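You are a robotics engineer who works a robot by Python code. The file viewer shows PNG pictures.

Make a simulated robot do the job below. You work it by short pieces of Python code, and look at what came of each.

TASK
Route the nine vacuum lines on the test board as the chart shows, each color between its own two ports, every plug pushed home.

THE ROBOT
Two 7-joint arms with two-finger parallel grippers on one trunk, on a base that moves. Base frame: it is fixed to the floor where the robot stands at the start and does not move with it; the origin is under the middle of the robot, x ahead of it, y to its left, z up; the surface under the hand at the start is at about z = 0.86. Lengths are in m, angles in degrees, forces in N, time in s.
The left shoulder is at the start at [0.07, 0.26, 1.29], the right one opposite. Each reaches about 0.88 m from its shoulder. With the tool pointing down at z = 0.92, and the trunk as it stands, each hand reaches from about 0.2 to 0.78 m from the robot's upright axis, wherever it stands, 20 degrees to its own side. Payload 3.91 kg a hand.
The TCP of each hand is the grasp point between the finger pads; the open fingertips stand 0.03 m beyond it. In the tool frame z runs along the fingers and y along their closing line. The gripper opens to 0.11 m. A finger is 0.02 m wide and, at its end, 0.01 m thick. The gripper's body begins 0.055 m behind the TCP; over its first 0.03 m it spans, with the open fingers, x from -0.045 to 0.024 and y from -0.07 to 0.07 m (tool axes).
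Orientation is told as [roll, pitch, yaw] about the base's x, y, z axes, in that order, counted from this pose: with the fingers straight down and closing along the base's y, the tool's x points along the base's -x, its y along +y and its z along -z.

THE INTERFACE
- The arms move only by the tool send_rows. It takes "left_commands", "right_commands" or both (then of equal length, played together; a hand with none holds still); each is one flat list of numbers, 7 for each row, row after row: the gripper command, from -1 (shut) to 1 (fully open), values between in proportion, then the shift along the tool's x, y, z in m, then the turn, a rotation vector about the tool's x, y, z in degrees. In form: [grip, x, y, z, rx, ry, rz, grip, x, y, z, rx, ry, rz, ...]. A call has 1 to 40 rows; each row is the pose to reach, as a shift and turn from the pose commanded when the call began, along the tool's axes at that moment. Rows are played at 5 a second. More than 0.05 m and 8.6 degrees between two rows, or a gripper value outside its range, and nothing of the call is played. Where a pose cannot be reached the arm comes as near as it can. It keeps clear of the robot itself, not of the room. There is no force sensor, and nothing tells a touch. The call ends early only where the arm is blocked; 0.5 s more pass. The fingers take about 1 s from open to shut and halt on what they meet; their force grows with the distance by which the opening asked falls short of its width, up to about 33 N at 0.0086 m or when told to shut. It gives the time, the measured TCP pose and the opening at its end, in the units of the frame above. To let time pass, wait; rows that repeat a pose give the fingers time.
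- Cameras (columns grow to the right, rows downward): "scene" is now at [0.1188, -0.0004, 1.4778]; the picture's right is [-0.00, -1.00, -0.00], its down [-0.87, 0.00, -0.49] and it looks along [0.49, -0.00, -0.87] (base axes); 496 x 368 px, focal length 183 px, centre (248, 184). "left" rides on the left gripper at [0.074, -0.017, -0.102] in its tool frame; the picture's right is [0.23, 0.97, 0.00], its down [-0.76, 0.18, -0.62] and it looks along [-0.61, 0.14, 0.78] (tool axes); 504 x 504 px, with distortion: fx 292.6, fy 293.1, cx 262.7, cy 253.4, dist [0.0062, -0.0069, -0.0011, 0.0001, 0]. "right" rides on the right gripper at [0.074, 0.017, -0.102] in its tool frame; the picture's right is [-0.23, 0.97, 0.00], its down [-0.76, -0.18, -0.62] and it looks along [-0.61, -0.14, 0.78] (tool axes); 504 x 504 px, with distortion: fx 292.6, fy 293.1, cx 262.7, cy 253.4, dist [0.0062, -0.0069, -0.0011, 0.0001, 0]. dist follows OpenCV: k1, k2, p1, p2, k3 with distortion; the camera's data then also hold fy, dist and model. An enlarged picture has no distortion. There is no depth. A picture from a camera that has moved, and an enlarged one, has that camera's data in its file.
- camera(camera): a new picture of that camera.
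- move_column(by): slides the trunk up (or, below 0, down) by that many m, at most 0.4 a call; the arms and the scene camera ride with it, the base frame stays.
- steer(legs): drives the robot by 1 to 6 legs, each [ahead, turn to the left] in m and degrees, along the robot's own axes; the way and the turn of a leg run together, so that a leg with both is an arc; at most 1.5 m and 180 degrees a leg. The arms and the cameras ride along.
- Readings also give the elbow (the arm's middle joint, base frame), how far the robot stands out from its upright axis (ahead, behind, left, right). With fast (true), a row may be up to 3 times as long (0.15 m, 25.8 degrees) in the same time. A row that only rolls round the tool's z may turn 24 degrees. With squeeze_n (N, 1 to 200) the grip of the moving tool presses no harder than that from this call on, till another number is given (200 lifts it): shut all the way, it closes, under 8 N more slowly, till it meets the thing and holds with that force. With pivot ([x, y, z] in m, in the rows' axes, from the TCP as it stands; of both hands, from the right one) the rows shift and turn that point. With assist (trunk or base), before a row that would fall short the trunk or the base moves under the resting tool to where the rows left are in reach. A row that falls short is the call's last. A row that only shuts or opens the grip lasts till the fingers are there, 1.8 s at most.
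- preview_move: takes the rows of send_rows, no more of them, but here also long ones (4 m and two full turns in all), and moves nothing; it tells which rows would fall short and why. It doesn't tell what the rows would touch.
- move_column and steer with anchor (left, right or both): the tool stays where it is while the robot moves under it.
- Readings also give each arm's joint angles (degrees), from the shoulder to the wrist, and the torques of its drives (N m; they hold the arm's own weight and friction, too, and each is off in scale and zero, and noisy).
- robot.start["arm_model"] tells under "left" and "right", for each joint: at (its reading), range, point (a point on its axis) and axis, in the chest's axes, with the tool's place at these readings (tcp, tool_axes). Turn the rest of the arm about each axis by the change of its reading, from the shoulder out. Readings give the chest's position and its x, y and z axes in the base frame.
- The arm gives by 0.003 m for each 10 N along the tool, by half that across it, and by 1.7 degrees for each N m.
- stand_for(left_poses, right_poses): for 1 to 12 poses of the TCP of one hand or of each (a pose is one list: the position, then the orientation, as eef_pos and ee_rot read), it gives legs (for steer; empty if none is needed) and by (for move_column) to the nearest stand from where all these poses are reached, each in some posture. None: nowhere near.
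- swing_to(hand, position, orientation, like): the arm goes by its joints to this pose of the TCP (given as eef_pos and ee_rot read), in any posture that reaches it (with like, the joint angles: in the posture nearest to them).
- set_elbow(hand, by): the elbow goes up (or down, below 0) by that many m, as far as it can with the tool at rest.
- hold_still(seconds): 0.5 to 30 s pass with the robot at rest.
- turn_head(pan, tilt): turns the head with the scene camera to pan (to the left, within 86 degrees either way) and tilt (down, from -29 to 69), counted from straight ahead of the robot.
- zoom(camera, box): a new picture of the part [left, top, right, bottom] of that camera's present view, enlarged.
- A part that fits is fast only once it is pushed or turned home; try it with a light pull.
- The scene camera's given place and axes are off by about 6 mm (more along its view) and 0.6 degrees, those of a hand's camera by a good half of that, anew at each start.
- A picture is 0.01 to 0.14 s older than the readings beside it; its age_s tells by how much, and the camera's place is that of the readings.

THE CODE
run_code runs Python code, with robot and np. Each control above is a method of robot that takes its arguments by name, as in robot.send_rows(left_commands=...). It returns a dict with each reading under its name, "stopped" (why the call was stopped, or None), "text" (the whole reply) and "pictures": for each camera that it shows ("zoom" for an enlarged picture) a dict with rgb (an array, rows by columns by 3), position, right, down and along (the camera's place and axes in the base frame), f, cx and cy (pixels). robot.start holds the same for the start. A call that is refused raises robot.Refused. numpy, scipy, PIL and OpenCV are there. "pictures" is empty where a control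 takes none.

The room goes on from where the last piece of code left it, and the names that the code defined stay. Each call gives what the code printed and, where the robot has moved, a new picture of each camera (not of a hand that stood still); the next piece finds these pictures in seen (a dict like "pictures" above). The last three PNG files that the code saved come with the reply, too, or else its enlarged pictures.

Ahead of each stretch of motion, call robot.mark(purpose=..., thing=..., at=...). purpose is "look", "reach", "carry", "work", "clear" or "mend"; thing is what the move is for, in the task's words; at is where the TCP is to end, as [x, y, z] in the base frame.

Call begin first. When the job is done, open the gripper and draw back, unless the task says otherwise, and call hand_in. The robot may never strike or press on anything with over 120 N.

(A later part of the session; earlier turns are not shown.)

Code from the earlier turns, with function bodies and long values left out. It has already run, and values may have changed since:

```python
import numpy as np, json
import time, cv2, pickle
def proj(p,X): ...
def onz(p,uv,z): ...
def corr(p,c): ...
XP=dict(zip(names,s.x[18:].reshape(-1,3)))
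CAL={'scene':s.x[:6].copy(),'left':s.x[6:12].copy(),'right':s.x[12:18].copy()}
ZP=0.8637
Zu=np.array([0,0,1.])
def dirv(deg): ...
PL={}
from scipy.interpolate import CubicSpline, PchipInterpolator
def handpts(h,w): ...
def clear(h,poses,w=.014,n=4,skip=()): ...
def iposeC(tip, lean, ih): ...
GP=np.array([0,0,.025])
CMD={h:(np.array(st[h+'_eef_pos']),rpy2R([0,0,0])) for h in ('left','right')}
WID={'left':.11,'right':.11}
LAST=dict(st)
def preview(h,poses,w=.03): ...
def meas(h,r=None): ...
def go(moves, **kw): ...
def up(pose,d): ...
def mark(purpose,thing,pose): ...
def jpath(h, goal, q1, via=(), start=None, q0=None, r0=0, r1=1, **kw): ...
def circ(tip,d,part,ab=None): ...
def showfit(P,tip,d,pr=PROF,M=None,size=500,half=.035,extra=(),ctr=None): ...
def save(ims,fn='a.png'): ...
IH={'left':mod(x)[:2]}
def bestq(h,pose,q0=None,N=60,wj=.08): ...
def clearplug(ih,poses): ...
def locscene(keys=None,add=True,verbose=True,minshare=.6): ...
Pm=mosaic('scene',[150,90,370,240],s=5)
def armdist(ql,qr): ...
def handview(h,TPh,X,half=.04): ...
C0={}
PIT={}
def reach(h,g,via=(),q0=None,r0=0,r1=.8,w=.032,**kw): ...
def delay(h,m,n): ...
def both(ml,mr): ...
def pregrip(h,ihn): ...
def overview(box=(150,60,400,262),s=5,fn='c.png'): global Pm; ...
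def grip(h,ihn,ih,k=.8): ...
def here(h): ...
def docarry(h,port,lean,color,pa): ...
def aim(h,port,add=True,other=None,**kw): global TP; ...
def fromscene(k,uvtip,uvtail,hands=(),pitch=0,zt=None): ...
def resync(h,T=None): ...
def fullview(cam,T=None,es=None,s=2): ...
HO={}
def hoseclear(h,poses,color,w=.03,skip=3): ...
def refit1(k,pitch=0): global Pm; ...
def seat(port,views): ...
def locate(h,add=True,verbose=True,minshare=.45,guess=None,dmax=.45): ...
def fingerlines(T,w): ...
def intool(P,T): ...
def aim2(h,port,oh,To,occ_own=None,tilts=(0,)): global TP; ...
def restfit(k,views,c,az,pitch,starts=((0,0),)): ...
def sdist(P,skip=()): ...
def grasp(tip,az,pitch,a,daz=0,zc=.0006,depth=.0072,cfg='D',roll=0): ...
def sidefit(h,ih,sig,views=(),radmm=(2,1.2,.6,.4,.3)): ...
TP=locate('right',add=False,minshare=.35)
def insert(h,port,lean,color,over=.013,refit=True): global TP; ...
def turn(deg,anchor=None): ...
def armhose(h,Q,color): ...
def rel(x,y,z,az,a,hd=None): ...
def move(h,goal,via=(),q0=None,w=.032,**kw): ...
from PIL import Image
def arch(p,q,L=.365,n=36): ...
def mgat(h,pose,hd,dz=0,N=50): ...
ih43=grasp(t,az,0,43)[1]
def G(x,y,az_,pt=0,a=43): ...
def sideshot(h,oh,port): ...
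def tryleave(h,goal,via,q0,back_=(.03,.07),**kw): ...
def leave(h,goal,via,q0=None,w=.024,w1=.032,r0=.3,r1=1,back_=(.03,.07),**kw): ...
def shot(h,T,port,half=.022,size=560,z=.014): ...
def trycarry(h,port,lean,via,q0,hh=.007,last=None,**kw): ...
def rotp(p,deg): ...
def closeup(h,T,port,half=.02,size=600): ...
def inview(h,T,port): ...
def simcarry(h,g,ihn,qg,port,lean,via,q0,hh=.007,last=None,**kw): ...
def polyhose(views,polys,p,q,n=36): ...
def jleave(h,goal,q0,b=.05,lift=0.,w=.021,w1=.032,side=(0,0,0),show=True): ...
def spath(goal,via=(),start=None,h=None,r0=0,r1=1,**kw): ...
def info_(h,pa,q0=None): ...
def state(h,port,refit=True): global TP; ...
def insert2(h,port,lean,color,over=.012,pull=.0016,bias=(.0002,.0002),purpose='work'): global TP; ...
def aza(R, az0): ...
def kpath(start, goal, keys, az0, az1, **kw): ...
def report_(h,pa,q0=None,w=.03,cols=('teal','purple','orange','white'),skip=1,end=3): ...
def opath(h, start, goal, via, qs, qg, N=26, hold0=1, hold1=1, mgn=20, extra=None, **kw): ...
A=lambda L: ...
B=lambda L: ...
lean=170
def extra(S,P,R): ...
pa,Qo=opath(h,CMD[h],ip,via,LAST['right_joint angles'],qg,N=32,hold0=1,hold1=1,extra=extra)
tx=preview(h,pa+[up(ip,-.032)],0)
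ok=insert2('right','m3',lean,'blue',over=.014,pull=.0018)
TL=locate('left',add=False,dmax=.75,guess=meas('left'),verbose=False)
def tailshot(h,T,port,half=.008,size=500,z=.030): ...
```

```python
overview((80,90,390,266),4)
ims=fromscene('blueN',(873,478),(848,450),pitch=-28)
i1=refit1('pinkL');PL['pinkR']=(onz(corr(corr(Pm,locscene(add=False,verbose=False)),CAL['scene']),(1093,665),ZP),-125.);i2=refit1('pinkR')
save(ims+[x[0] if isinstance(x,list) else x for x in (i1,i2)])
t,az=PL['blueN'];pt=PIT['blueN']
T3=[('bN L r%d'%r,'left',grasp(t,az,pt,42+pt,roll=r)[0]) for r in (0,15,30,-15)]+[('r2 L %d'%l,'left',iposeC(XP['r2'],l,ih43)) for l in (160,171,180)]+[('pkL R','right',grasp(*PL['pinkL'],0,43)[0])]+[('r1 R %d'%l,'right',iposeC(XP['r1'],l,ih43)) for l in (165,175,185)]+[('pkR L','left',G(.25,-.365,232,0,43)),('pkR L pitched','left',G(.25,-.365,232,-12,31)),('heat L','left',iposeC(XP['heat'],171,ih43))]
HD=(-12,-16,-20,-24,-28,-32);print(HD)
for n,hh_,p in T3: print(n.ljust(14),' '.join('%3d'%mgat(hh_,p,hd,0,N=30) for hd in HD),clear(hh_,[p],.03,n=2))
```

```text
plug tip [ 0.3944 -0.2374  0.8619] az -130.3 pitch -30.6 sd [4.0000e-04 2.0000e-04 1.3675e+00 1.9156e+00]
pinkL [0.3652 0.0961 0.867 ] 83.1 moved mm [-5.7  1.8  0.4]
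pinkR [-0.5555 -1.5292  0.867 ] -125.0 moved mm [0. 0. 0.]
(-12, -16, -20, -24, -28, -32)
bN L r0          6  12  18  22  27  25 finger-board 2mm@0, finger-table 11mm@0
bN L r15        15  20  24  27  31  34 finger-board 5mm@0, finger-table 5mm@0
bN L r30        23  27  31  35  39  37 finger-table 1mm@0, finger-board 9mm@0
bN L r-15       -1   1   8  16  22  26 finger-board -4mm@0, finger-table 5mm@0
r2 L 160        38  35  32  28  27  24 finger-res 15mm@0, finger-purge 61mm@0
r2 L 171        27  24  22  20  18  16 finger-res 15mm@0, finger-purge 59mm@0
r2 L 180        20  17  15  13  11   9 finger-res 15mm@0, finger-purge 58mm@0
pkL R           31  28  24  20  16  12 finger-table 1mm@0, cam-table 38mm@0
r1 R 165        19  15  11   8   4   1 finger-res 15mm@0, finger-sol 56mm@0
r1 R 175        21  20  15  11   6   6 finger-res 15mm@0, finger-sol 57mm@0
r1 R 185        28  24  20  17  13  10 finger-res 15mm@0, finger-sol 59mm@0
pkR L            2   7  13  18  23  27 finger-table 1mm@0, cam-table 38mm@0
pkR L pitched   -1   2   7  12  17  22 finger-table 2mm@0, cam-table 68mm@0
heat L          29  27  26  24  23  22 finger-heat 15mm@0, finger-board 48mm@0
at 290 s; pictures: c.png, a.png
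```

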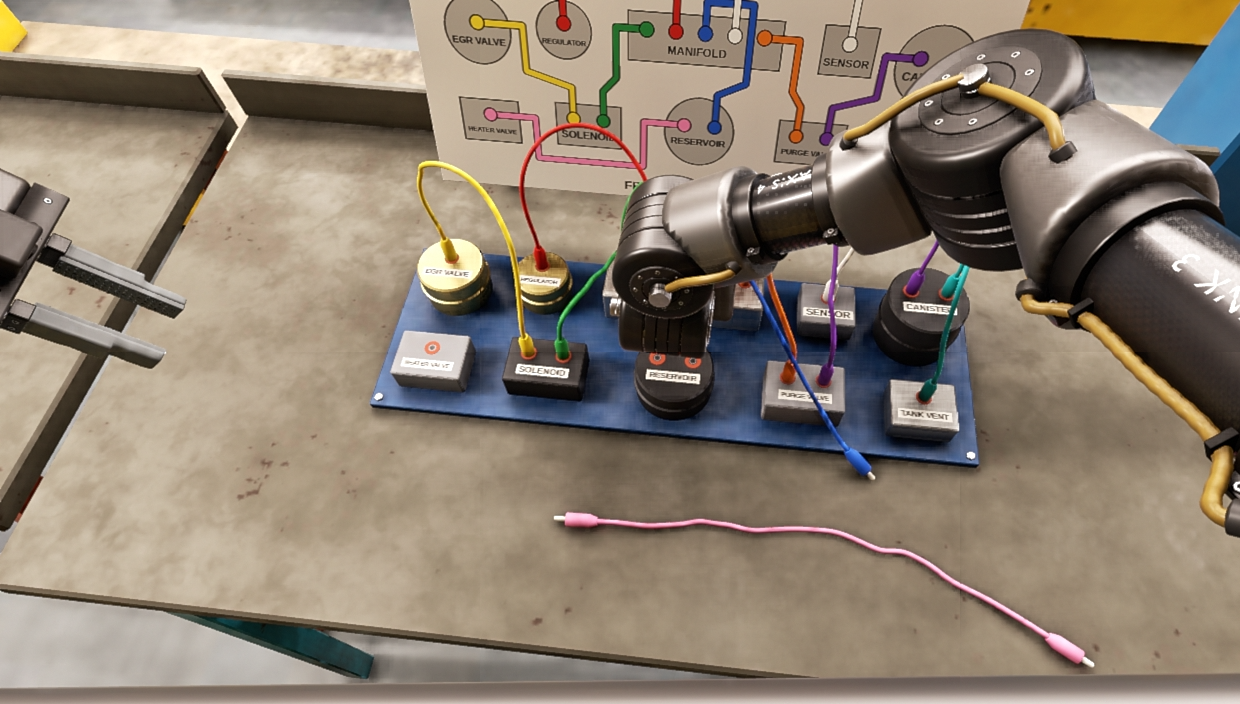

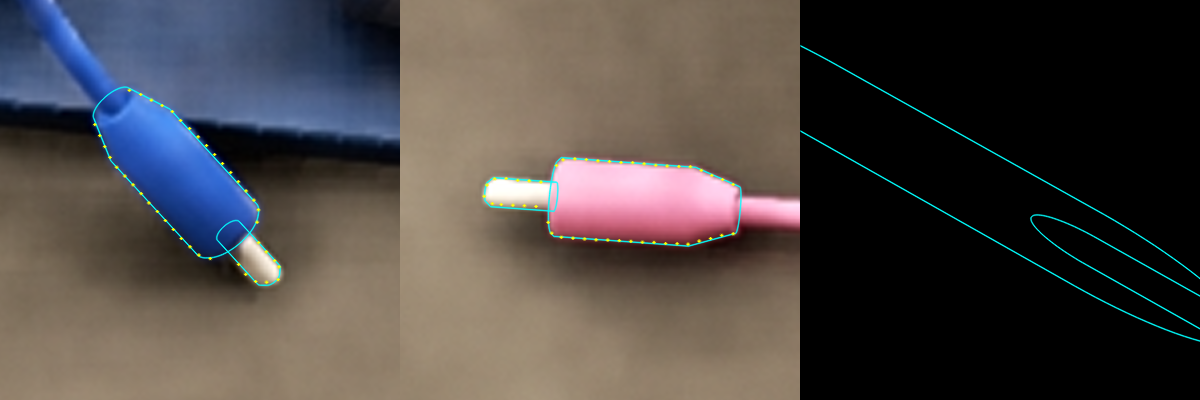

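```python
d=dirv(az)*np.cos(np.radians(pt))+Zu*np.sin(np.radians(pt));tl=t-.046*d
HO['blue']=PchipInterpolator(np.linspace(0,1,6),np.array([XP['m3']+[0,0,.034],XP['m3']+[-.005,-.015,.075],[.565,-.095,1.0],[.51,-.13,.975],[.465,-.165,.93],tl]))(np.linspace(0,1,36))
def oleave(h,goal,via,q0,w=.021,w1=.032,b=.03,hold1=0,extra=None):
    n0=up(C0[h],-.0125);f0=n0[0]+n0[1]@GP;zz=n0[1][:,2];qg,mg=bestq(h,goal,q0=q0)
    pa,Qo=opath(h,n0,goal,[f0-b*zz]+list(via),LAST[h+'_joint angles'],qg,hold0=1,hold1=hold1,extra=extra)
    W=[0.,w]+list(np.interp(np.arange(len(pa)),[5,max(6,len(pa)*.6)],[w,w1]));return [n0,n0]+pa,W
pk=rel(.42,-.31,1.16,82,42)
mr=oleave('right',pk,[[.53,-.045,1.04],[.44,-.12,1.11]],[65,75,-70,120,-53,21,55],b=.04)
Q=report_('right',mr[0],w=.021,cols=('teal','purple','orange','white','red','blue'),skip=3,end=1);print(preview('right',mr[0]))
for p in mr[0][1:8]: print((p[0]+p[1]@GP).round(3),aza(p[1],170).round(),clear('right',[p],.021,n=3),hoseclear('right',[p],'blue',.021))
for hh_,p in (('left',CMD['left']),('right',pk)):
    ps=[rotp(p,a) for a in np.arange(0,-23,-2.)]
    print(hh_,ps[-1][0].round(3),clear(hh_,ps,.032,n=2),{c:min(hoseclear(hh_,ps,c,.032).values()) for c in ('purple','teal','red','yellow','green')})
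```

```text
opath cost 8.0 min margin 18.0 end q [ 84.  75. -92. 122. -50.  19.  59.]
(23, 16, 6, 9, 0.0, [83, 75, -90, 122, -50, 19, 59]) {'teal': 84, 'purple': 88, 'orange': 5, 'white': 18, 'red': 19, 'blue': 16} arm 47 finger-plug_m3 10mm@0, finger-plug_m2 12mm@0
every row is in reach
[ 0.621 -0.05   0.93 ] [170. -47.] finger-man 2mm@0, finger-plug_m3 3mm@0, finger-plug_m4 6mm@0 {'finger': 22, 'body': 0, 'cam': 67, 'wrist': 54}
[ 0.616 -0.049  0.934] [170. -47.] finger-plug_m3 3mm@0, finger-plug_m2 6mm@0, finger-plug_m4 7mm@0 {'finger': 22, 'body': 0, 'cam': 72, 'wrist': 60}
[ 0.602 -0.046  0.947] [171. -47.] finger-plug_m3 10mm@0, finger-plug_m2 12mm@0, finger-plug_m4 14mm@0 {'finger': 23, 'body': 16, 'cam': 86, 'wrist': 77}
[ 0.584 -0.045  0.967] [172. -45.] finger-plug_m4 33mm@0, finger-plug_m3 33mm@0, finger-plug_m2 36mm@0 {'finger': 19, 'body': 34, 'cam': 103, 'wrist': 96}
[ 0.57  -0.045  0.987] [170. -41.] finger-plug_m4 54mm@0, finger-plug_m3 55mm@0, finger-plug_m2 60mm@0 {'finger': 20, 'body': 52, 'cam': 119, 'wrist': 115}
[ 0.556 -0.045  1.007] [168. -35.] finger-plug_m4 76mm@0, finger-res 76mm@0, finger-plug_m3 78mm@0 {'finger': 24, 'body': 74, 'cam': 135, 'wrist': 136}
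[ 0.542 -0.045  1.026] [164. -29.] finger-res 95mm@0, finger-plug_m4 98mm@0, finger-plug_m3 101mm@0 {'finger': 36, 'body': 95, 'cam': 150, 'wrist': 157}
left [0.525 0.17  1.16 ] finger-plug_s1 191mm@11, finger-plug_s2 198mm@11 {'purple': 337, 'teal': 420, 'red': 139, 'yellow': 77, 'green': 177}
right [ 0.257 -0.455  1.16 ] finger-plug_tank 199mm@0, finger-plug_c2 203mm@0 {'purple': 167, 'teal': 88, 'red': 380, 'yellow': 451, 'green': 422}
at 290 s; pictures: scene
```

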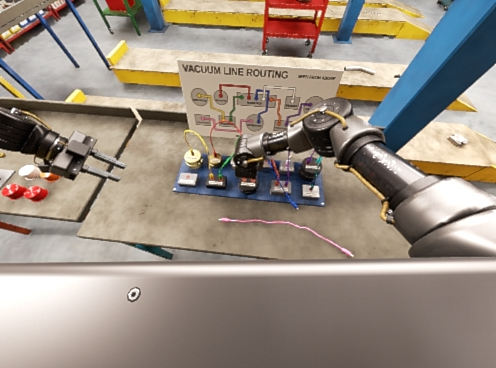

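```python
best=None
for via in ([[.53,-.035,1.035],[.44,-.09,1.11]],[[.52,-.03,1.04],[.43,-.10,1.11]],[[.51,-.03,1.04],[.425,-.11,1.10]]):
    mr=oleave('right',pk,via,[65,75,-70,120,-53,21,55],b=.05)
    Q=report_('right',mr[0],w=.021,cols=('teal','purple','orange','white','red','blue'),skip=3,end=1)
    sc=min(hoseclear('right',mr[0][3:],'orange',.021).values());inf=info_('right',mr[0])[1]
    if inf[1]>=10 and (best is None or sc>best[0]): best=(sc,mr)
print(best[0]);mr=best[1];assert best[0]>=10 and preview('right',mr[0]).startswith('every')
mark('clear','blue line plug in manifold',pk);go({'right':mr})
g,ihn=grasp(t,az,pt,42+pt,roll=15)
mark('reach','blue line free plug',g);turn(-22)
resync('left');resync('right')
TL=locate('left',add=False,dmax=.75);TR=locate('right',add=False,dmax=.75)
overview((80,90,390,266),4)
```

```text
opath cost 8.5 min margin 18.0 end q [ 85.  75. -93. 122. -49.  19.  59.]
(24, 15, 6, 8, 0.0, [83, 75, -90, 122, -50, 19, 59]) {'teal': 85, 'purple': 89, 'orange': 9, 'white': 17, 'red': 19, 'blue': 15} arm 47 finger-plug_m3 10mm@0, finger-plug_m2 12mm@0
opath cost 8.6 min margin 18.0 end q [ 86.  75. -94. 122. -49.  19.  59.]
(24, 15, 6, 8, 0.0, [84, 75, -91, 122, -50, 19, 59]) {'teal': 85, 'purple': 89, 'orange': 12, 'white': 17, 'red': 19, 'blue': 15} arm 47 finger-plug_m3 10mm@0, finger-plug_m2 12mm@0
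opath cost 8.5 min margin 18.0 end q [ 86.  75. -93. 122. -49.  19.  59.]
(24, 15, 6, 8, 0.0, [84, 75, -91, 122, -50, 19, 59]) {'teal': 83, 'purple': 89, 'orange': 12, 'white': 17, 'red': 19, 'blue': 14} arm 47 finger-plug_m3 10mm@0, finger-plug_m2 12mm@0
12
right t 295.3 pos [ 0.4078 -0.3249  1.1597] err mm [-0.4  0.5 -0.3] deg [-0.21 -0.04 -0.03] open 0.0322 q [ 76  75 -81 122 -53  18  59] chest z 1.4034 stopped None
left t 297.1 pos [0.5278 0.1711 1.1615] err mm [1.7 0.4 1.5] deg [ 0.11 -0.22 -0.48] open 0.032 q [ 72  77 -73 111 -67  31  37] chest z 1.4023 stopped None
right t 297.1 pos [ 0.2577 -0.452   1.161 ] err mm [0.9 1.7 1. ] deg [-0.25 -0.02 -0.07] open 0.0322 q [ 76  75 -81 122 -53  18  59] chest z 1.4023 stopped None
[0.0006, 0.0005, -24.5] [0.0013, -0.0001, 1.4023] -24.17 None
resync left [0.9 0.5 1.7]
resync right [0.6 1.5 1.3]
locate left true-cmd mm [-0.09 -0.25 -1.38] deg [ 0.05 -0.17 -0.4 ] m1(0.67,1.1) sen(0.71,0.2) c1(0.67,0.3) r1(1.00,0.3) r2(1.00,0.3) p1(0.72,0.2)
locate right true-cmd mm [-0.46 -0.82 -0.65] deg [-0.22  0.11 -0.02] m5(0.62,0.2) sen(0.68,0.2) c1(0.67,0.1) c2(0.68,0.2) p1(0.69,0.3) p2(0.67,0.3) tank(0.67,0.2)
at 297 s; pictures: scene, right, left, c.png
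```

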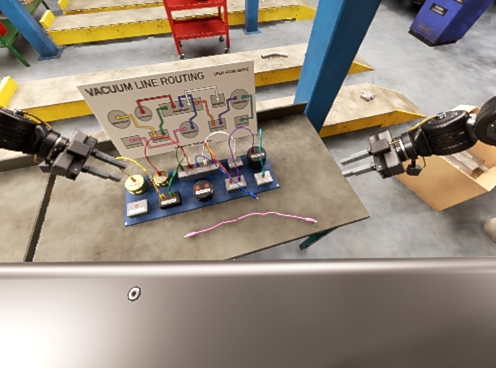

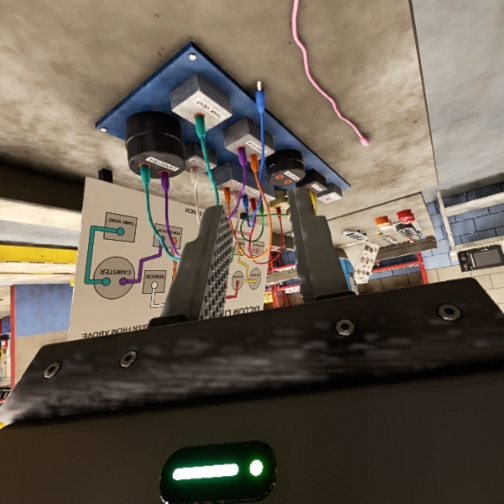

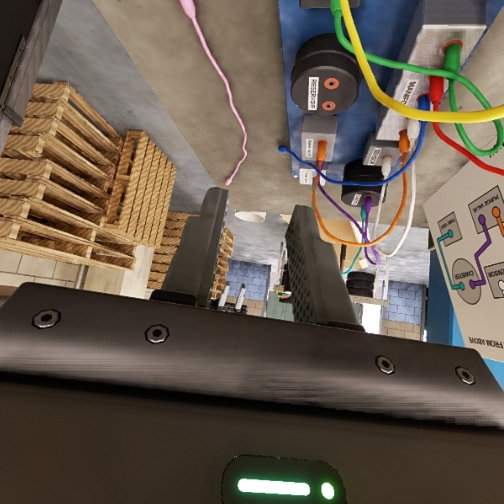

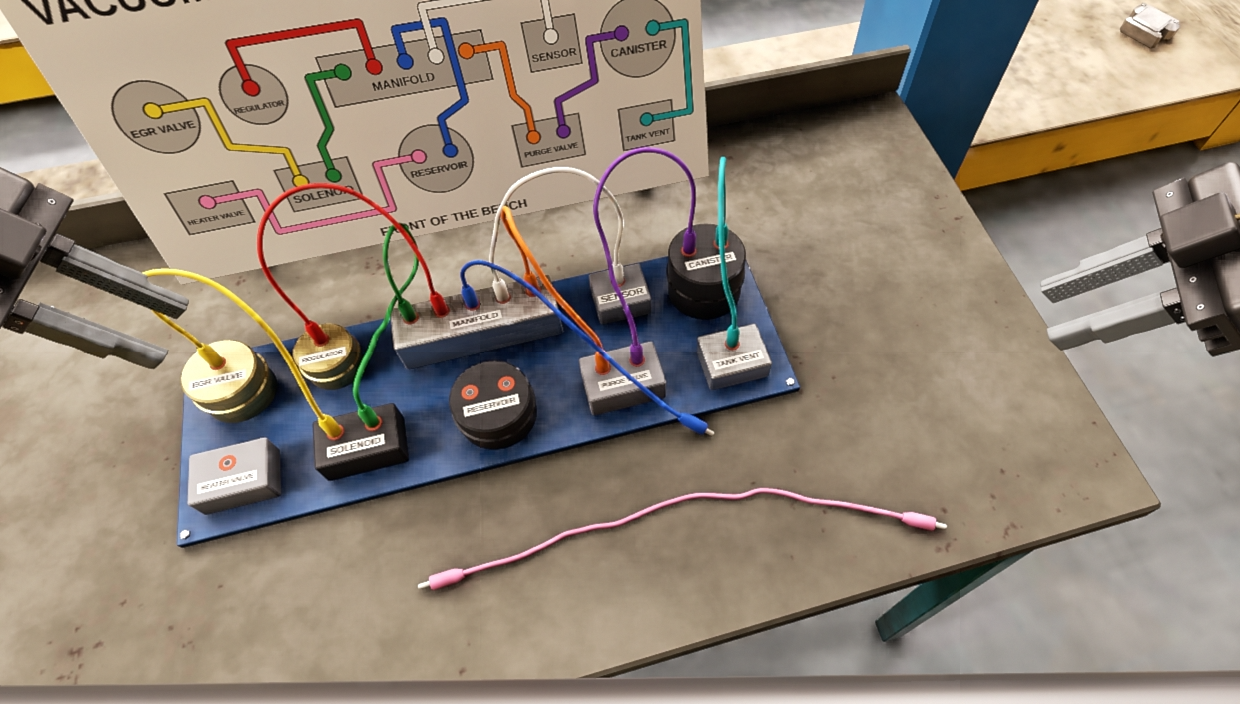

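```python
ims=fromscene('blueN',(714,434),(681,416),hands=[('right',TR),('left',TL)],pitch=-30);save(ims)
t,az=PL['blueN'];pt=PIT['blueN'];d=dirv(az)*np.cos(np.radians(pt))+Zu*np.sin(np.radians(pt))
es=locscene(add=False,verbose=False)
V=[fullview('scene',es=es),fullview('left',TL)]
HO['blue']=PchipInterpolator(np.linspace(0,1,6),np.array([t-.046*d,[.465,-.165,.93],[.51,-.13,.975],[.565,-.095,1.0],XP['m3']+[-.005,-.015,.075],XP['m3']+[0,0,.034]]))(np.linspace(0,1,36))
save([closeup('left',TL,p,size=500) for p in ('m3','m5','p1')],'b.png')
for a in (9,13):
 for roll in (0,10,20):
    g,ihn=grasp(t,az,pt,a,roll=roll);q,mg=bestq('left',g,q0=[66,4,-107,77,-56,2,26],N=30)
    print(a,roll,(g[0]-.25*g[1][:,2]).round(2),None if q is None else q.round(),round(mg),clear('left',[g],.028,n=3),{c:min(hoseclear('left',[g],c,.028).values()) for c in ('orange','purple','teal')},hoseclear('left',[g],'blue',.028)['cam'])
im=V[1]['rgb'].copy()
for c in ('blue','orange'):
    for u in proj(V[1],HO[c]): cv2.circle(im,tuple(int(x) for x in u),1,(0,255,255),-1)
Image.fromarray(im[130:560,480:1008]).save('d.png')
```

```text
plug tip [ 0.3938 -0.2372  0.8621] mid z-ZP mm 7.1 az -131.2 pitch -30.0 sd [0.04 0.05 0.04] [0.1 0.3]
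9 0 [ 0.44 -0.19  1.15] [  68.   -2. -105.   70.  -61.  -11.   54.] 21 finger-board 2mm@0, finger-table 11mm@0, finger-tank 15mm@0 {'orange': 18, 'purple': 43, 'teal': 27} 27
9 10 [ 0.41 -0.16  1.15] [  65.    2. -103.   79.  -59.  -23.   48.] 25 finger-board 4mm@0, finger-table 8mm@0, finger-tank 19mm@0 {'orange': 27, 'purple': 49, 'teal': 45} 31
9 20 [ 0.38 -0.14  1.14] [  61.    6. -100.   86.  -54.  -35.   39.] 29 finger-table 4mm@0, finger-board 7mm@0, finger-tank 21mm@0 {'orange': 34, 'purple': 55, 'teal': 61} 35
13 0 [ 0.45 -0.18  1.15] [  67.    1. -104.   72.  -59.  -10.   51.] 24 finger-board 2mm@0, finger-table 11mm@0, finger-tank 15mm@0 {'orange': 16, 'purple': 37, 'teal': 27} 21
13 10 [ 0.42 -0.15  1.14] [  64.    5. -101.   80.  -56.  -21.   45.] 28 finger-board 4mm@0, finger-table 7mm@0, finger-tank 19mm@0 {'orange': 25, 'purple': 43, 'teal': 45} 24
13 20 [ 0.4  -0.12  1.14] [  64.    8. -104.   87.  -48.  -29.   38.] 31 finger-table 4mm@0, finger-board 6mm@0, finger-tank 21mm@0 {'orange': 31, 'purple': 49, 'teal': 61} 28
at 297 s; pictures: a.png, b.png, d.png
```

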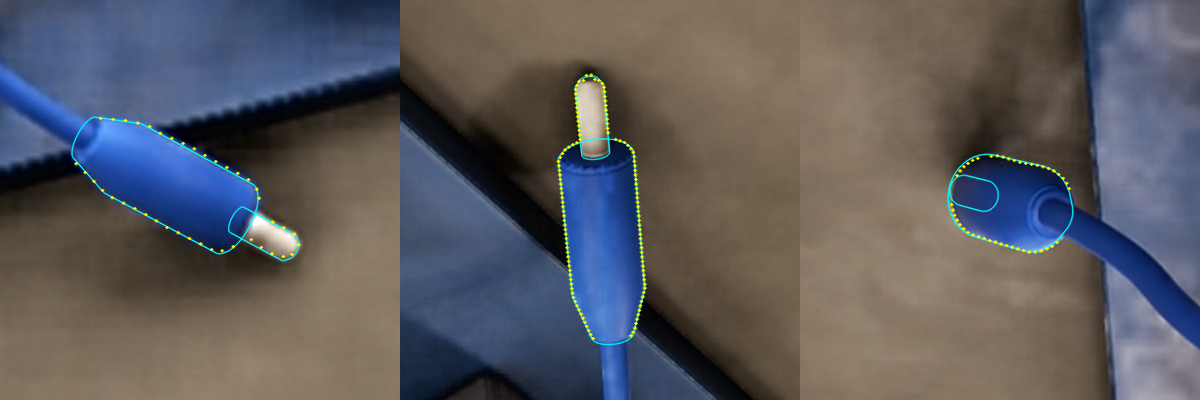

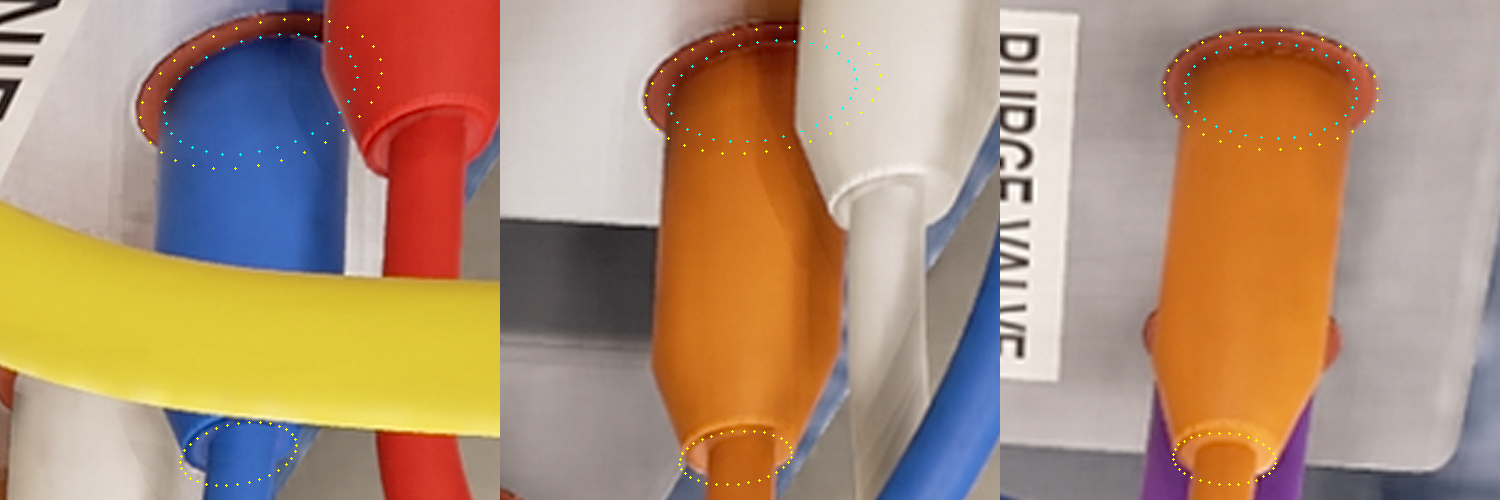

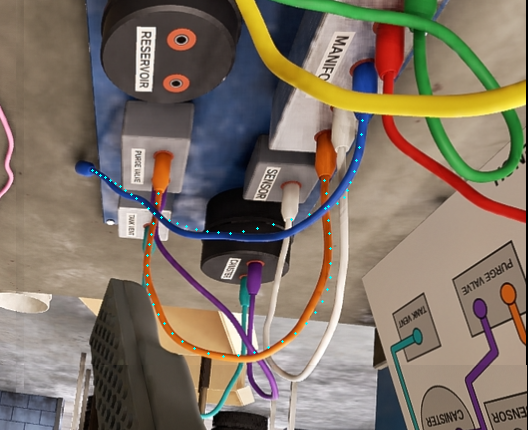

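```python
h='left';g,ihn=grasp(t,az,pt,12,roll=16);f=g[0]+g[1]@GP;zz=g[1][:,2]
qg,mg=bestq(h,g,q0=[63,6,-102,84,-52,-28,41])
pr=jpath(h,g,qg,via=[[.42,-.04,1.08],f-.09*zz+[-.01,0,0],f-.04*zz],r0=0,r1=.8,vmax=.037)
Qr=report_(h,pr,w=.028,cols=('teal','purple','orange','blue','yellow','red','green'));print(preview(h,pr),min(armdist(q,np.array(LAST['right_joint angles'])) for q in Qr))
for lean in (155,162,170):
    ip=iposeC(XP['r2']+[0,0,.007],lean,ihn);f1=ip[0]+ip[1]@GP;q1,mg=bestq(h,ip,q0=[55,30,-90,105,-30,-65,-60])
    pa,Qo=opath(h,g,ip,[f-.04*zz,[.43,-.14,.975],f1+[0,0,.025]+.008*dirv(lean)],Qr[-1],q1,N=22)
    print(lean);report_(h,pa,Qr[-1],w=.014,cols=('teal','purple','orange','green','yellow'));print(clearplug(ihn,pa),[round(np.degrees(np.arcsin(np.clip((p[1]@ihn[1])[2],-1,1)))) for p in pa])
```

```text
(18, 16, 6, 7, 0.0, [64, 6, -103, 84, -52, -27, 42]) {'teal': 56, 'purple': 48, 'orange': 29, 'blue': 28, 'yellow': 83, 'red': 146, 'green': 158} arm 51 finger-purge 32mm@11, finger-tank 44mm@11
every row is in reach 0.22143585436397312
opath cost 4.5 min margin 20.0 end q [  62.   28. -108.  116.  -53.  -83.  -22.]
155
(16, 21, 11, 8, 0.0, [67, 26, -116, 116, -50, -82, -18]) {'teal': 55, 'purple': 50, 'orange': 30, 'green': 90, 'yellow': 113} arm 54 finger-purge 41mm@0, finger-res 44mm@8
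[6, 24, 33, 42, 49, 55, 59, 57, 51, 47, 41, 32, 32, 30, 12, 7] [-30, -30, -31, -33, -36, -40, -44, -49, -55, -62, -68, -75, -82, -88, -90, -90]
opath cost 5.4 min margin 20.0 end q [ 48.  31. -92. 116. -37. -89. -47.]
162
(16, 8, 11, 19, 0.0, [45, 29, -84, 114, -62, -90, -29]) {'teal': 55, 'purple': 50, 'orange': 30, 'green': 99, 'yellow': 121} arm 54 finger-purge 40mm@0, finger-res 44mm@8
[6, 25, 32, 41, 49, 54, 59, 57, 51, 46, 44, 32, 32, 30, 13, 7] [-30, -30, -31, -32, -35, -38, -42, -47, -54, -60, -68, -75, -82, -88, -90, -90]
opath cost 6.9 min margin 18.0 end q [ 48.  30. -97. 115.  -9. -95. -65.]
170
(16, 9, 10, 27, 0.0, [35, 26, -71, 113, -56, -97, -41]) {'teal': 55, 'purple': 50, 'orange': 30, 'green': 106, 'yellow': 130} arm 54 finger-purge 39mm@0, finger-res 44mm@8
[6, 25, 32, 40, 48, 54, 58, 57, 51, 46, 45, 33, 32, 30, 13, 7] [-30, -30, -30, -32, -34, -37, -41, -46, -53, -60, -67, -74, -82, -88, -90, -90]
at 297 s; pictures: scene
```

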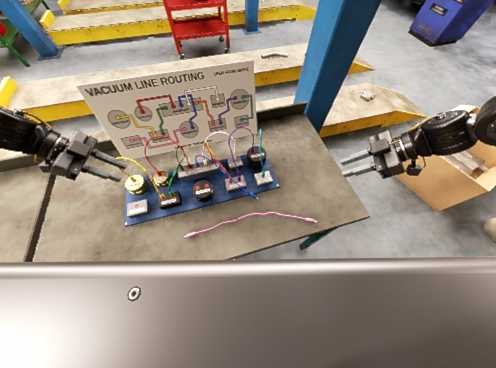

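```python
mark('reach','blue line free plug',g);go({h:(pr,list(np.interp(np.arange(len(pr)),[0,10],[WID[h],.028])))})
ih,im=pregrip(h,ihn);print(ihn,ih)
save([im,showfit(handview('right',locate('right',add=False,verbose=False,dmax=.75),t-.024*d),t,d)])
```

```text
left t 301.0 pos [ 0.4051 -0.2116  0.8983] err mm [-1.6  1.8 -3.3] deg [ 0.53 -0.59 -0.47] open 0.0281 q [  62    6 -100   84  -54  -28   40] chest z 1.4018 stopped None
inhand change axial,y,e2 [-0.9   2.44  0.94] tilt [ 0.7  -0.33] sd [0.23 0.03 0.08] [0.09 0.14]
(array([-1.71298755e-02,  1.05776885e-17,  4.47651932e-02]), array([-7.43211634e-01, -4.77838420e-17,  6.69056400e-01])) (array([-0.01698851,  0.00276765,  0.04357502]), array([-0.73934477,  0.01229012,  0.67321487]))
at 301 s; pictures: scene, left, a.png
```

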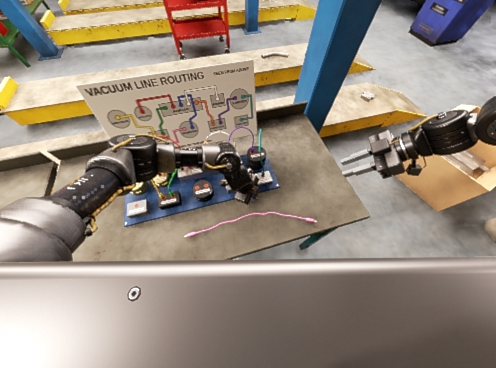

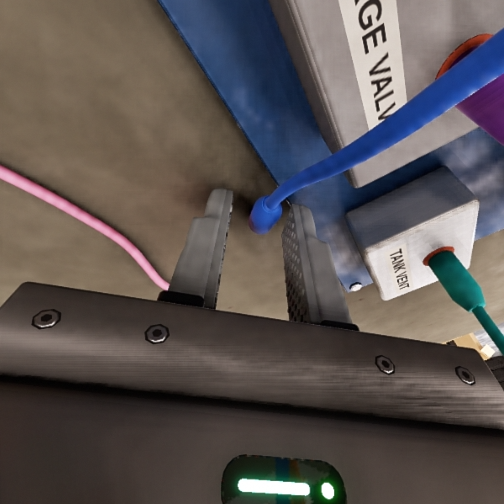

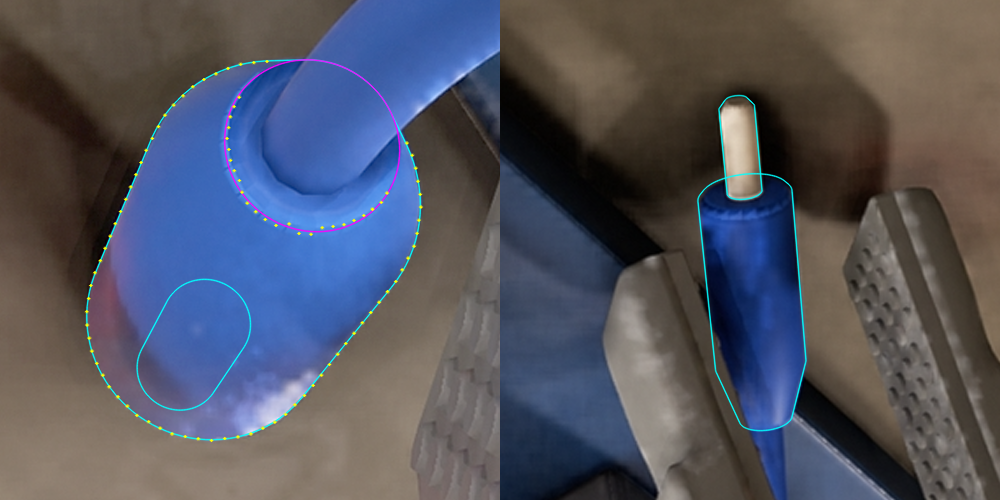

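```python
im=grip(h,ihn,ih);save([im]);print(IH[h])
s0=here(h);zz=CMD[h][1][:,2];lean=152
ip=iposeC(XP['r2']+[0,0,.007],lean,IH[h]);f1=ip[0]+ip[1]@GP;q1,mg=bestq(h,ip,q0=[60,28,-100,112,-40,-78,-40]);ax=IH[h][1]
def extra(S,P,R):
    d=R@ax;w=np.clip((S-.45)/.3,0,1);return np.c_[d[:,0]*w*3,d[:,1]*w*3]
pa,Qo=opath(h,CMD[h],ip,[s0-.04*zz,[.425,-.14,.98],f1+[0,0,.028]+.008*dirv(lean)],LAST[h+'_joint angles'],q1,N=22,extra=extra)
Q=report_(h,pa,w=.014,cols=('teal','purple','orange','green','yellow'));tx=preview(h,pa+[up(ip,-.034)],0);print(tx,clearplug(IH[h],pa),[round(np.degrees(np.arcsin(np.clip((p[1]@ax)[2],-1,1)))) for p in pa],clear(h,[up(ip,-.0192)]))
```

```text
shift mm [ 1.2 -1.1  1.5]
left t 302.2 pos [ 0.4066 -0.2136  0.9019] err mm [-1.3  0.9 -1.2] deg [-0.01 -0.37 -0.42] open 0.0119 q [  62    6 -100   84  -54  -28   40] chest z 1.4018 stopped None
inhand change axial,y,e2 [ 0.   -0.14 -1.19] tilt [1.35 0.31] sd [0.24 0.04 0.09] [0.13 0.15]
(array([-0.0163056 ,  0.00049707,  0.04507137]), array([-0.74278618,  0.02358909,  0.66911303]))
opath cost 5.2 min margin 20.0 end q [  74.   19. -127.  116.  -56.  -79.   -4.]
(16, 14, 14, 16, 0.0, [77, 20, -133, 117, -38, -79, -17]) {'teal': 53, 'purple': 50, 'orange': 29, 'green': 86, 'yellow': 109} arm 54 finger-purge 39mm@0, finger-res 50mm@9
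every row is in reach [7, 25, 31, 41, 48, 54, 60, 64, 62, 57, 52, 45, 36, 32, 13, 7] [-30, -30, -32, -35, -38, -42, -47, -51, -56, -62, -69, -75, -83, -88, -90, -90] finger-res 2mm@0, finger-board 49mm@0, body-res 51mm@0, finger-table 58mm@0
at 302 s; pictures: scene, left, a.png
```

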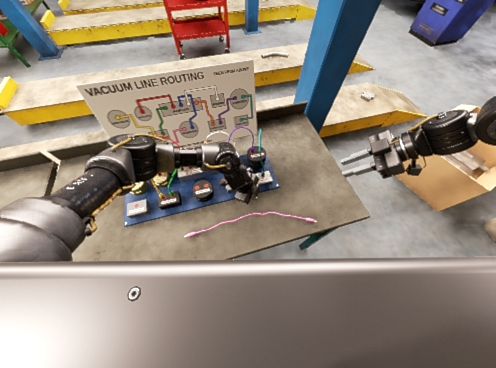

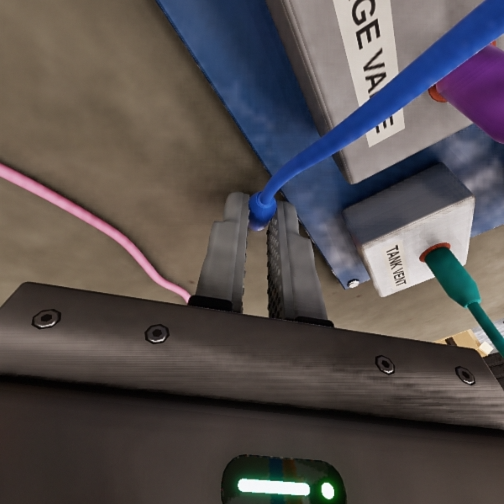

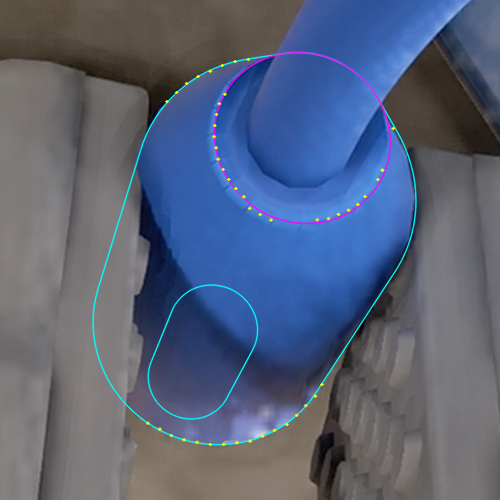

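```python
assert tx.startswith('every')
docarry('left','r2',lean,'blue',pa)
aim('left','r2',other='right')
```

```text
left t 305.8 pos [ 0.4946 -0.0422  0.9638] err mm [ 0.2 -0.3 -1.7] deg [ 0.32 -0.35 -0.48] open 0.0119 q [  78   17 -134  117  -47  -79   -5] chest z 1.4013 stopped None
locate left true-cmd mm [-0.79  0.49 -1.85] deg [ 0.37 -0.23 -0.49] m1(0.68,0.6) m2(0.67,0.1) m3(0.67,0.3) m4(0.68,0.1) m5(0.69,0.3) sen(0.67,0.2) s2(0.51,0.2) r1(1.00,0.2) p1(0.69,0.7) p2(0.47,0.4)
inhand change axial,y,e2 [ 0.02  0.03 -0.04] tilt [0.06 0.25] sd [0.15 0.03 0.05] [0.12 0.11]
tip-port mm [-0.81  0.58  5.14] axis tilt deg [-0.02  0.44]
at 306 s; pictures: scene, left, a.png
```

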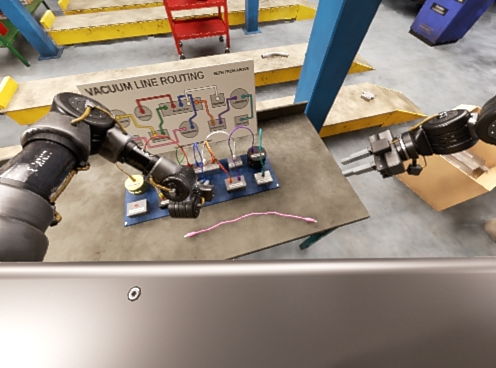

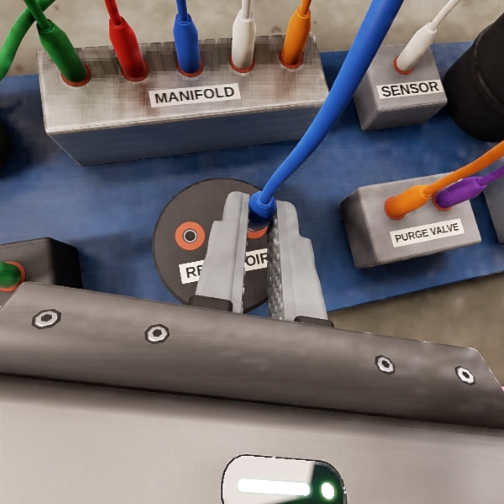

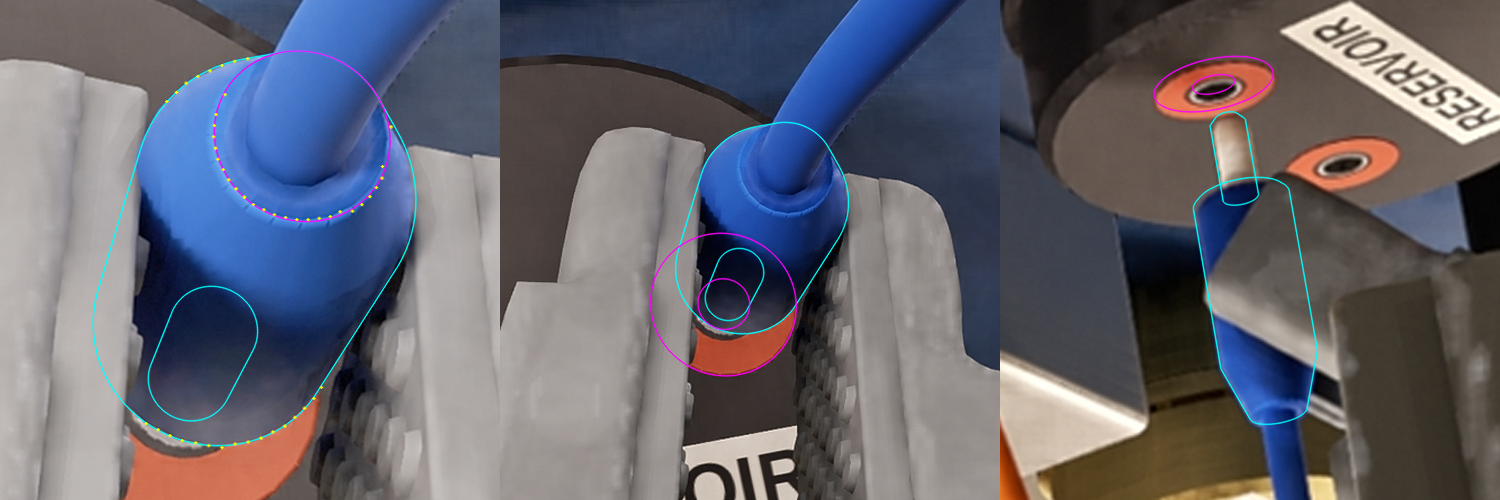

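```python
ok=insert2('left','r2',lean,'blue',over=.013,pull=.0017,bias=(.0001,0));print(ok)
TR=locate('right',add=False,dmax=.75,guess=meas('right'),verbose=False)
save([closeup('right',TR,p,size=500) for p in ('r2','p1','p2')])
save([closeup('left',TP,p,size=375) for p in ('m1','m2','m3','m4')],'b.png')
```

```text
left t 307.7 pos [ 0.4942 -0.0424  0.9461] err mm [-1.1 -0.  11. ] deg [-0.65 -1.93 -0.36] open 0.0119 q [  80   10 -145  113  -38  -79   -1] chest z 1.401 stopped None
locate left true-cmd mm [-1.85  0.78 10.57] deg [ 0.11 -0.03 -0.01] m1(0.65,0.2) m2(0.69,0.1) m3(0.67,0.2) m4(0.68,0.1) m5(0.71,0.3) sen(0.69,0.1) r1(1.00,0.1) p1(0.69,0.1) p2(0.49,0.1)
inhand change axial,y,e2 [ 0.03  0.02 -0.03] tilt [-0.1   0.24] sd [0.15 0.03 0.05] [0.12 0.12]
tip-port mm [  0.27  -0.27 -12.01] axis tilt deg [ 1.57 -0.71]
force [-1.5  3.9 46.2]
left t 308.6 pos [ 0.4956 -0.0429  0.9467] err mm [ 0.3 -0.5 -3.3] deg [ 0.48 -0.15 -0.49] open 0.0119 q [  79   12 -142  114  -41  -77   -3] chest z 1.4013 stopped None
locate left true-cmd mm [-0.7   0.1  -3.45] deg [0.1  0.03 0.06] m1(0.69,0.4) m2(0.68,0.3) m3(0.67,0.1) m4(0.69,0.1) m5(0.71,0.4) sen(0.68,0.0) r1(1.00,0.2) p1(0.69,0.1) p2(0.40,0.1)
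inhand change axial,y,e2 [ 0.03  0.01 -0.01] tilt [-0.09  0.03] sd [0.15 0.03 0.05] [0.11 0.11]
tip-port mm [  0.07  -0.11 -12.04] axis tilt deg [-0.25  0.51]
force [ 1.6  0.1 -5.6]
bottom -12.01 after pull -12.04
True
at 309 s; pictures: scene, left, a.png, b.png
```

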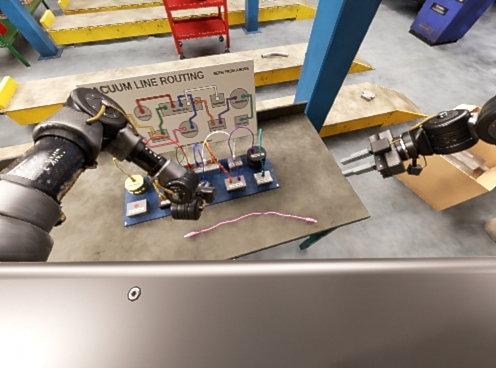

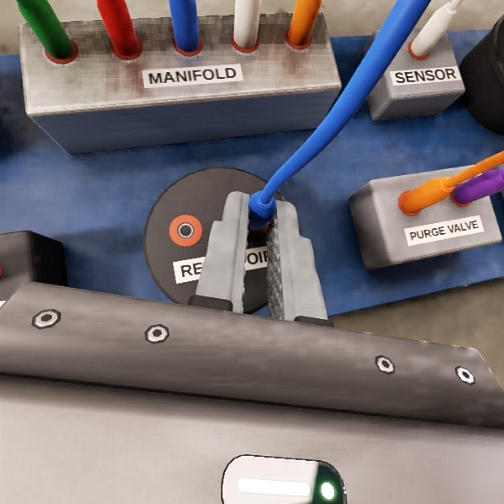

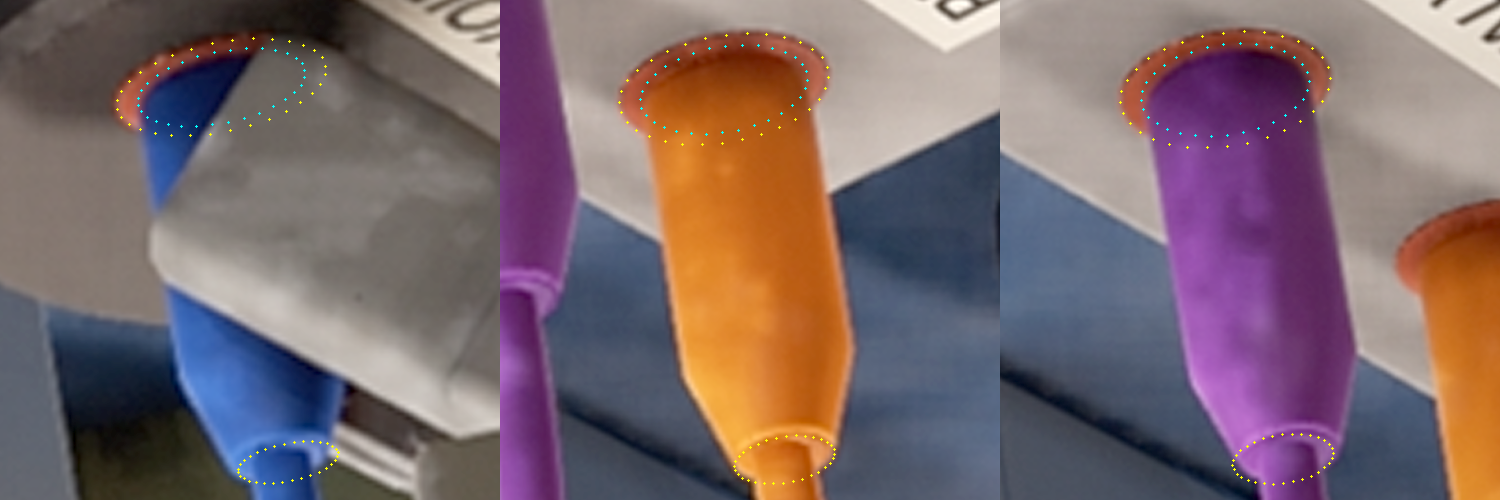

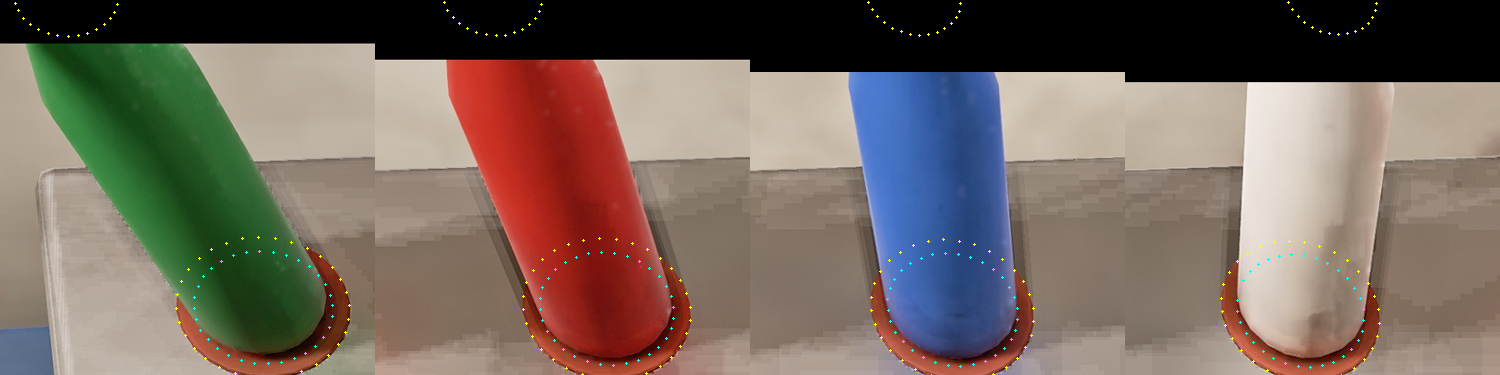

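```python
HO['blue']=arch('r2','m3')
pk=rel(.41,.38,1.16,268,42)
ml=oleave('left',pk,[[.445,.0,1.04],[.46,.09,1.12]],[75,75,-75,112,-62,30,37],w=.024,b=.035)
Ql=report_('left',ml[0],w=.024,cols=('blue','yellow','green','red','orange'),skip=3,end=1);print(preview('left',ml[0]))
t,az=PL['pinkL'];g,ihn=grasp(t,az,0,43);h='right'
mr=reach('right',g,via=[[.31,-.16,1.05]],q0=[50,0,-94,70,-42,-3,37],r1=.8)
for n in (6,8,10): both((ml[0],ml[1],Ql),delay('right',mr,n))
for lean in (178,184):
    ip=iposeC(XP['r1']+[0,0,.007],lean,ihn);f1=ip[0]+ip[1]@GP;q1,mg=bestq(h,ip,q0=[55,-5,-90,75,-35,-70,-45]);s0=g[0]+g[1]@GP
    pa,Qo=opath(h,g,ip,[s0+[0,0,.045],[.43,.03,.985],f1+[0,0,.028]+.008*dirv(lean)],mr[2][-1],q1,N=22,mgn=16)
    print(lean,q1.round(),round(mg));Q=report_(h,pa,mr[2][-1],w=.014,cols=('blue','orange','green','yellow'));print(clearplug(ihn,pa),[round(np.degrees(np.arcsin(np.clip((p[1]@ihn[1])[2],-1,1)))) for p in pa],clear(h,[up(ip,-.0192)],.021),min(armdist(Ql[-1],q) for q in Q))
```

```text
opath cost 23.9 min margin 14.0 end q [ 92.  78. -99. 111. -60.  33.  37.]
(24, 6, 0, 11, 0.0, [94, 78, -101, 111, -59, 33, 37]) {'blue': 30, 'yellow': 79, 'green': 92, 'red': 114, 'orange': 79} arm 96 finger-plug_r2 9mm@0, finger-res 20mm@0
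every row is in reach
reach right 21 margin 19 [ 46.  -4. -95.  77. -39. -14.  41.] right hand would fall short: row 16, 17, 18, 19, 20, 21 (row 16: the arm would meet the other arm; short by 0.011 m and 0.0 degrees; the last pose is in reach with the trunk moved by -0.35 m; with assist the robot looks for a place from which the rows are in reach)
  follow right: n 21, max err 0.0000, min margin 12@5, max step 7, end [ 44  -4 -93  76 -40 -15  39] elbow [ 0.22 -0.32  1.13]
  finger-table 51mm@17, body-res 74mm@17, cam-table 89mm@17, finger-board 90mm@17 | finger-table 1mm@0, cam-table 38mm@0, body-table 53mm@0, body-res 57mm@0
arms apart 0.185 @ 23
arms apart 0.185 @ 25
arms apart 0.185 @ 27
opath cost 9.9 min margin 14.0 end q [  45.   -9.  -96.   81.    2.  -74. -102.]
178 [  52.  -11. -100.   80.  -21.  -73.  -74.] 12
(22, 10, 20, 7, 0.0, [55, -13, -102, 79, -29, -71, -63]) {'blue': 16, 'orange': 62, 'green': 73, 'yellow': 108} arm 96 finger-plug_r2 24mm@15, finger-res 49mm@15
[6, 25, 50, 62, 72, 81, 89, 92, 88, 84, 80, 75, 66, 58, 49, 42, 39, 35, 28, 25, 13, 6] [0, 0, -1, -3, -5, -8, -12, -15, -20, -25, -30, -36, -42, -49, -55, -62, -69, -76, -83, -89, -90, -90] finger-res 3mm@0, finger-plug_r2 7mm@0, finger-board 50mm@0, body-res 55mm@0 0.12576713372231457
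opath cost 8.0 min margin 15.0 end q [ 50.  -7. -97.  83. -11. -69. -90.]
184 [ 49.  -7. -97.  83. -10. -69. -92.] 16
(22, 12, 20, 8, 0.0, [57, -10, -104, 82, -25, -66, -68]) {'blue': 14, 'orange': 54, 'green': 73, 'yellow': 115} arm 97 finger-plug_r2 23mm@15, finger-res 49mm@15
[6, 25, 50, 63, 73, 82, 90, 92, 87, 84, 80, 74, 66, 58, 48, 42, 39, 34, 28, 24, 13, 6] [0, 0, -1, -3, -6, -9, -12, -16, -21, -26, -31, -37, -43, -49, -56, -63, -70, -77, -83, -89, -90, -90] finger-res 3mm@0, finger-plug_r2 5mm@0, finger-board 50mm@0, body-res 54mm@0 0.1328073608714775
at 309 s; pictures: scene
```

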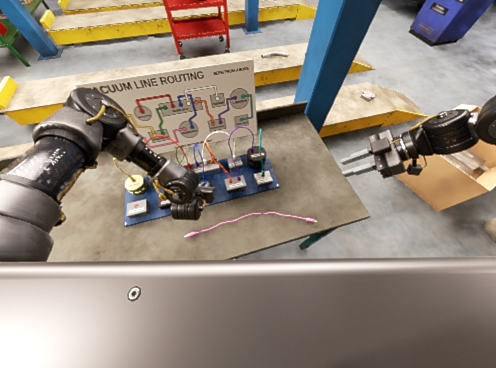

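```python
for p in ml[0][1:6]: print((p[0]+p[1]@GP).round(3),aza(p[1],152).round(),clear('left',[p],.024,n=2))
assert min(sdist(handpts('left',.024)['finger']@p[1].T+p[0])['plug_r2'].min() for p in ml[0][1:8])>.002
mark('clear','blue line plug in reservoir',pk)
go({'left':(ml[0][:7],ml[1][:7])})
mark('reach','pink line left plug',g)
go({'left':(ml[0][7:],ml[1][7:]),'right':mr[:2]})
ih,im=pregrip('right',ihn);print(ihn,ih);save([im])
```

```text
[ 0.512 -0.051  0.931] [151. -48.] finger-res 4mm@0, finger-plug_r2 5mm@0
[ 0.507 -0.049  0.935] [151. -49.] finger-plug_r2 4mm@0, finger-res 8mm@0
[ 0.494 -0.042  0.948] [150. -48.] finger-plug_r2 9mm@0, finger-res 20mm@0
[ 0.486 -0.037  0.958] [150. -43.] finger-plug_r2 20mm@0, finger-res 30mm@0
[ 0.48  -0.034  0.966] [151. -36.] finger-plug_r2 29mm@0, finger-res 38mm@0
left t 310.6 pos [ 0.4631 -0.0236  0.9956] err mm [-1.6 -1.2 -0.7] deg [ 0.2  -0.34 -0.21] open 0.0241 q [  83   26 -124  126  -53  -55   -3] chest z 1.3999 stopped None
left t 315.8 pos [0.5296 0.1775 1.1598] err mm [ 0.  -1.6 -0.2] deg [ 0.11 -0.22 -0.72] open 0.0319 q [ 100   77 -110  111  -56   34   38] chest z 1.4024 stopped None
right t 315.8 pos [0.362  0.0505 0.8883] err mm [ 2.  -3.  -1.3] deg [ 0.2  -0.02 -0.08] open 0.0321 q [  48   -4 -100   77  -35  -11   44] chest z 1.4024 stopped None
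inhand change axial,y,e2 [ 2.65  0.32 -0.04] tilt [-0.44 -0.82] sd [0.29 0.04 0.1 ] [0.1  0.18]
(array([-1.59875040e-02,  5.39786615e-18,  4.58449211e-02]), array([-7.31353702e-01,  1.81433721e-17,  6.81998360e-01])) (array([-0.01763053,  0.00011304,  0.04795689]), array([-0.7215393 , -0.00767726,  0.69233092]))
at 316 s; pictures: scene, right, left, a.png
```

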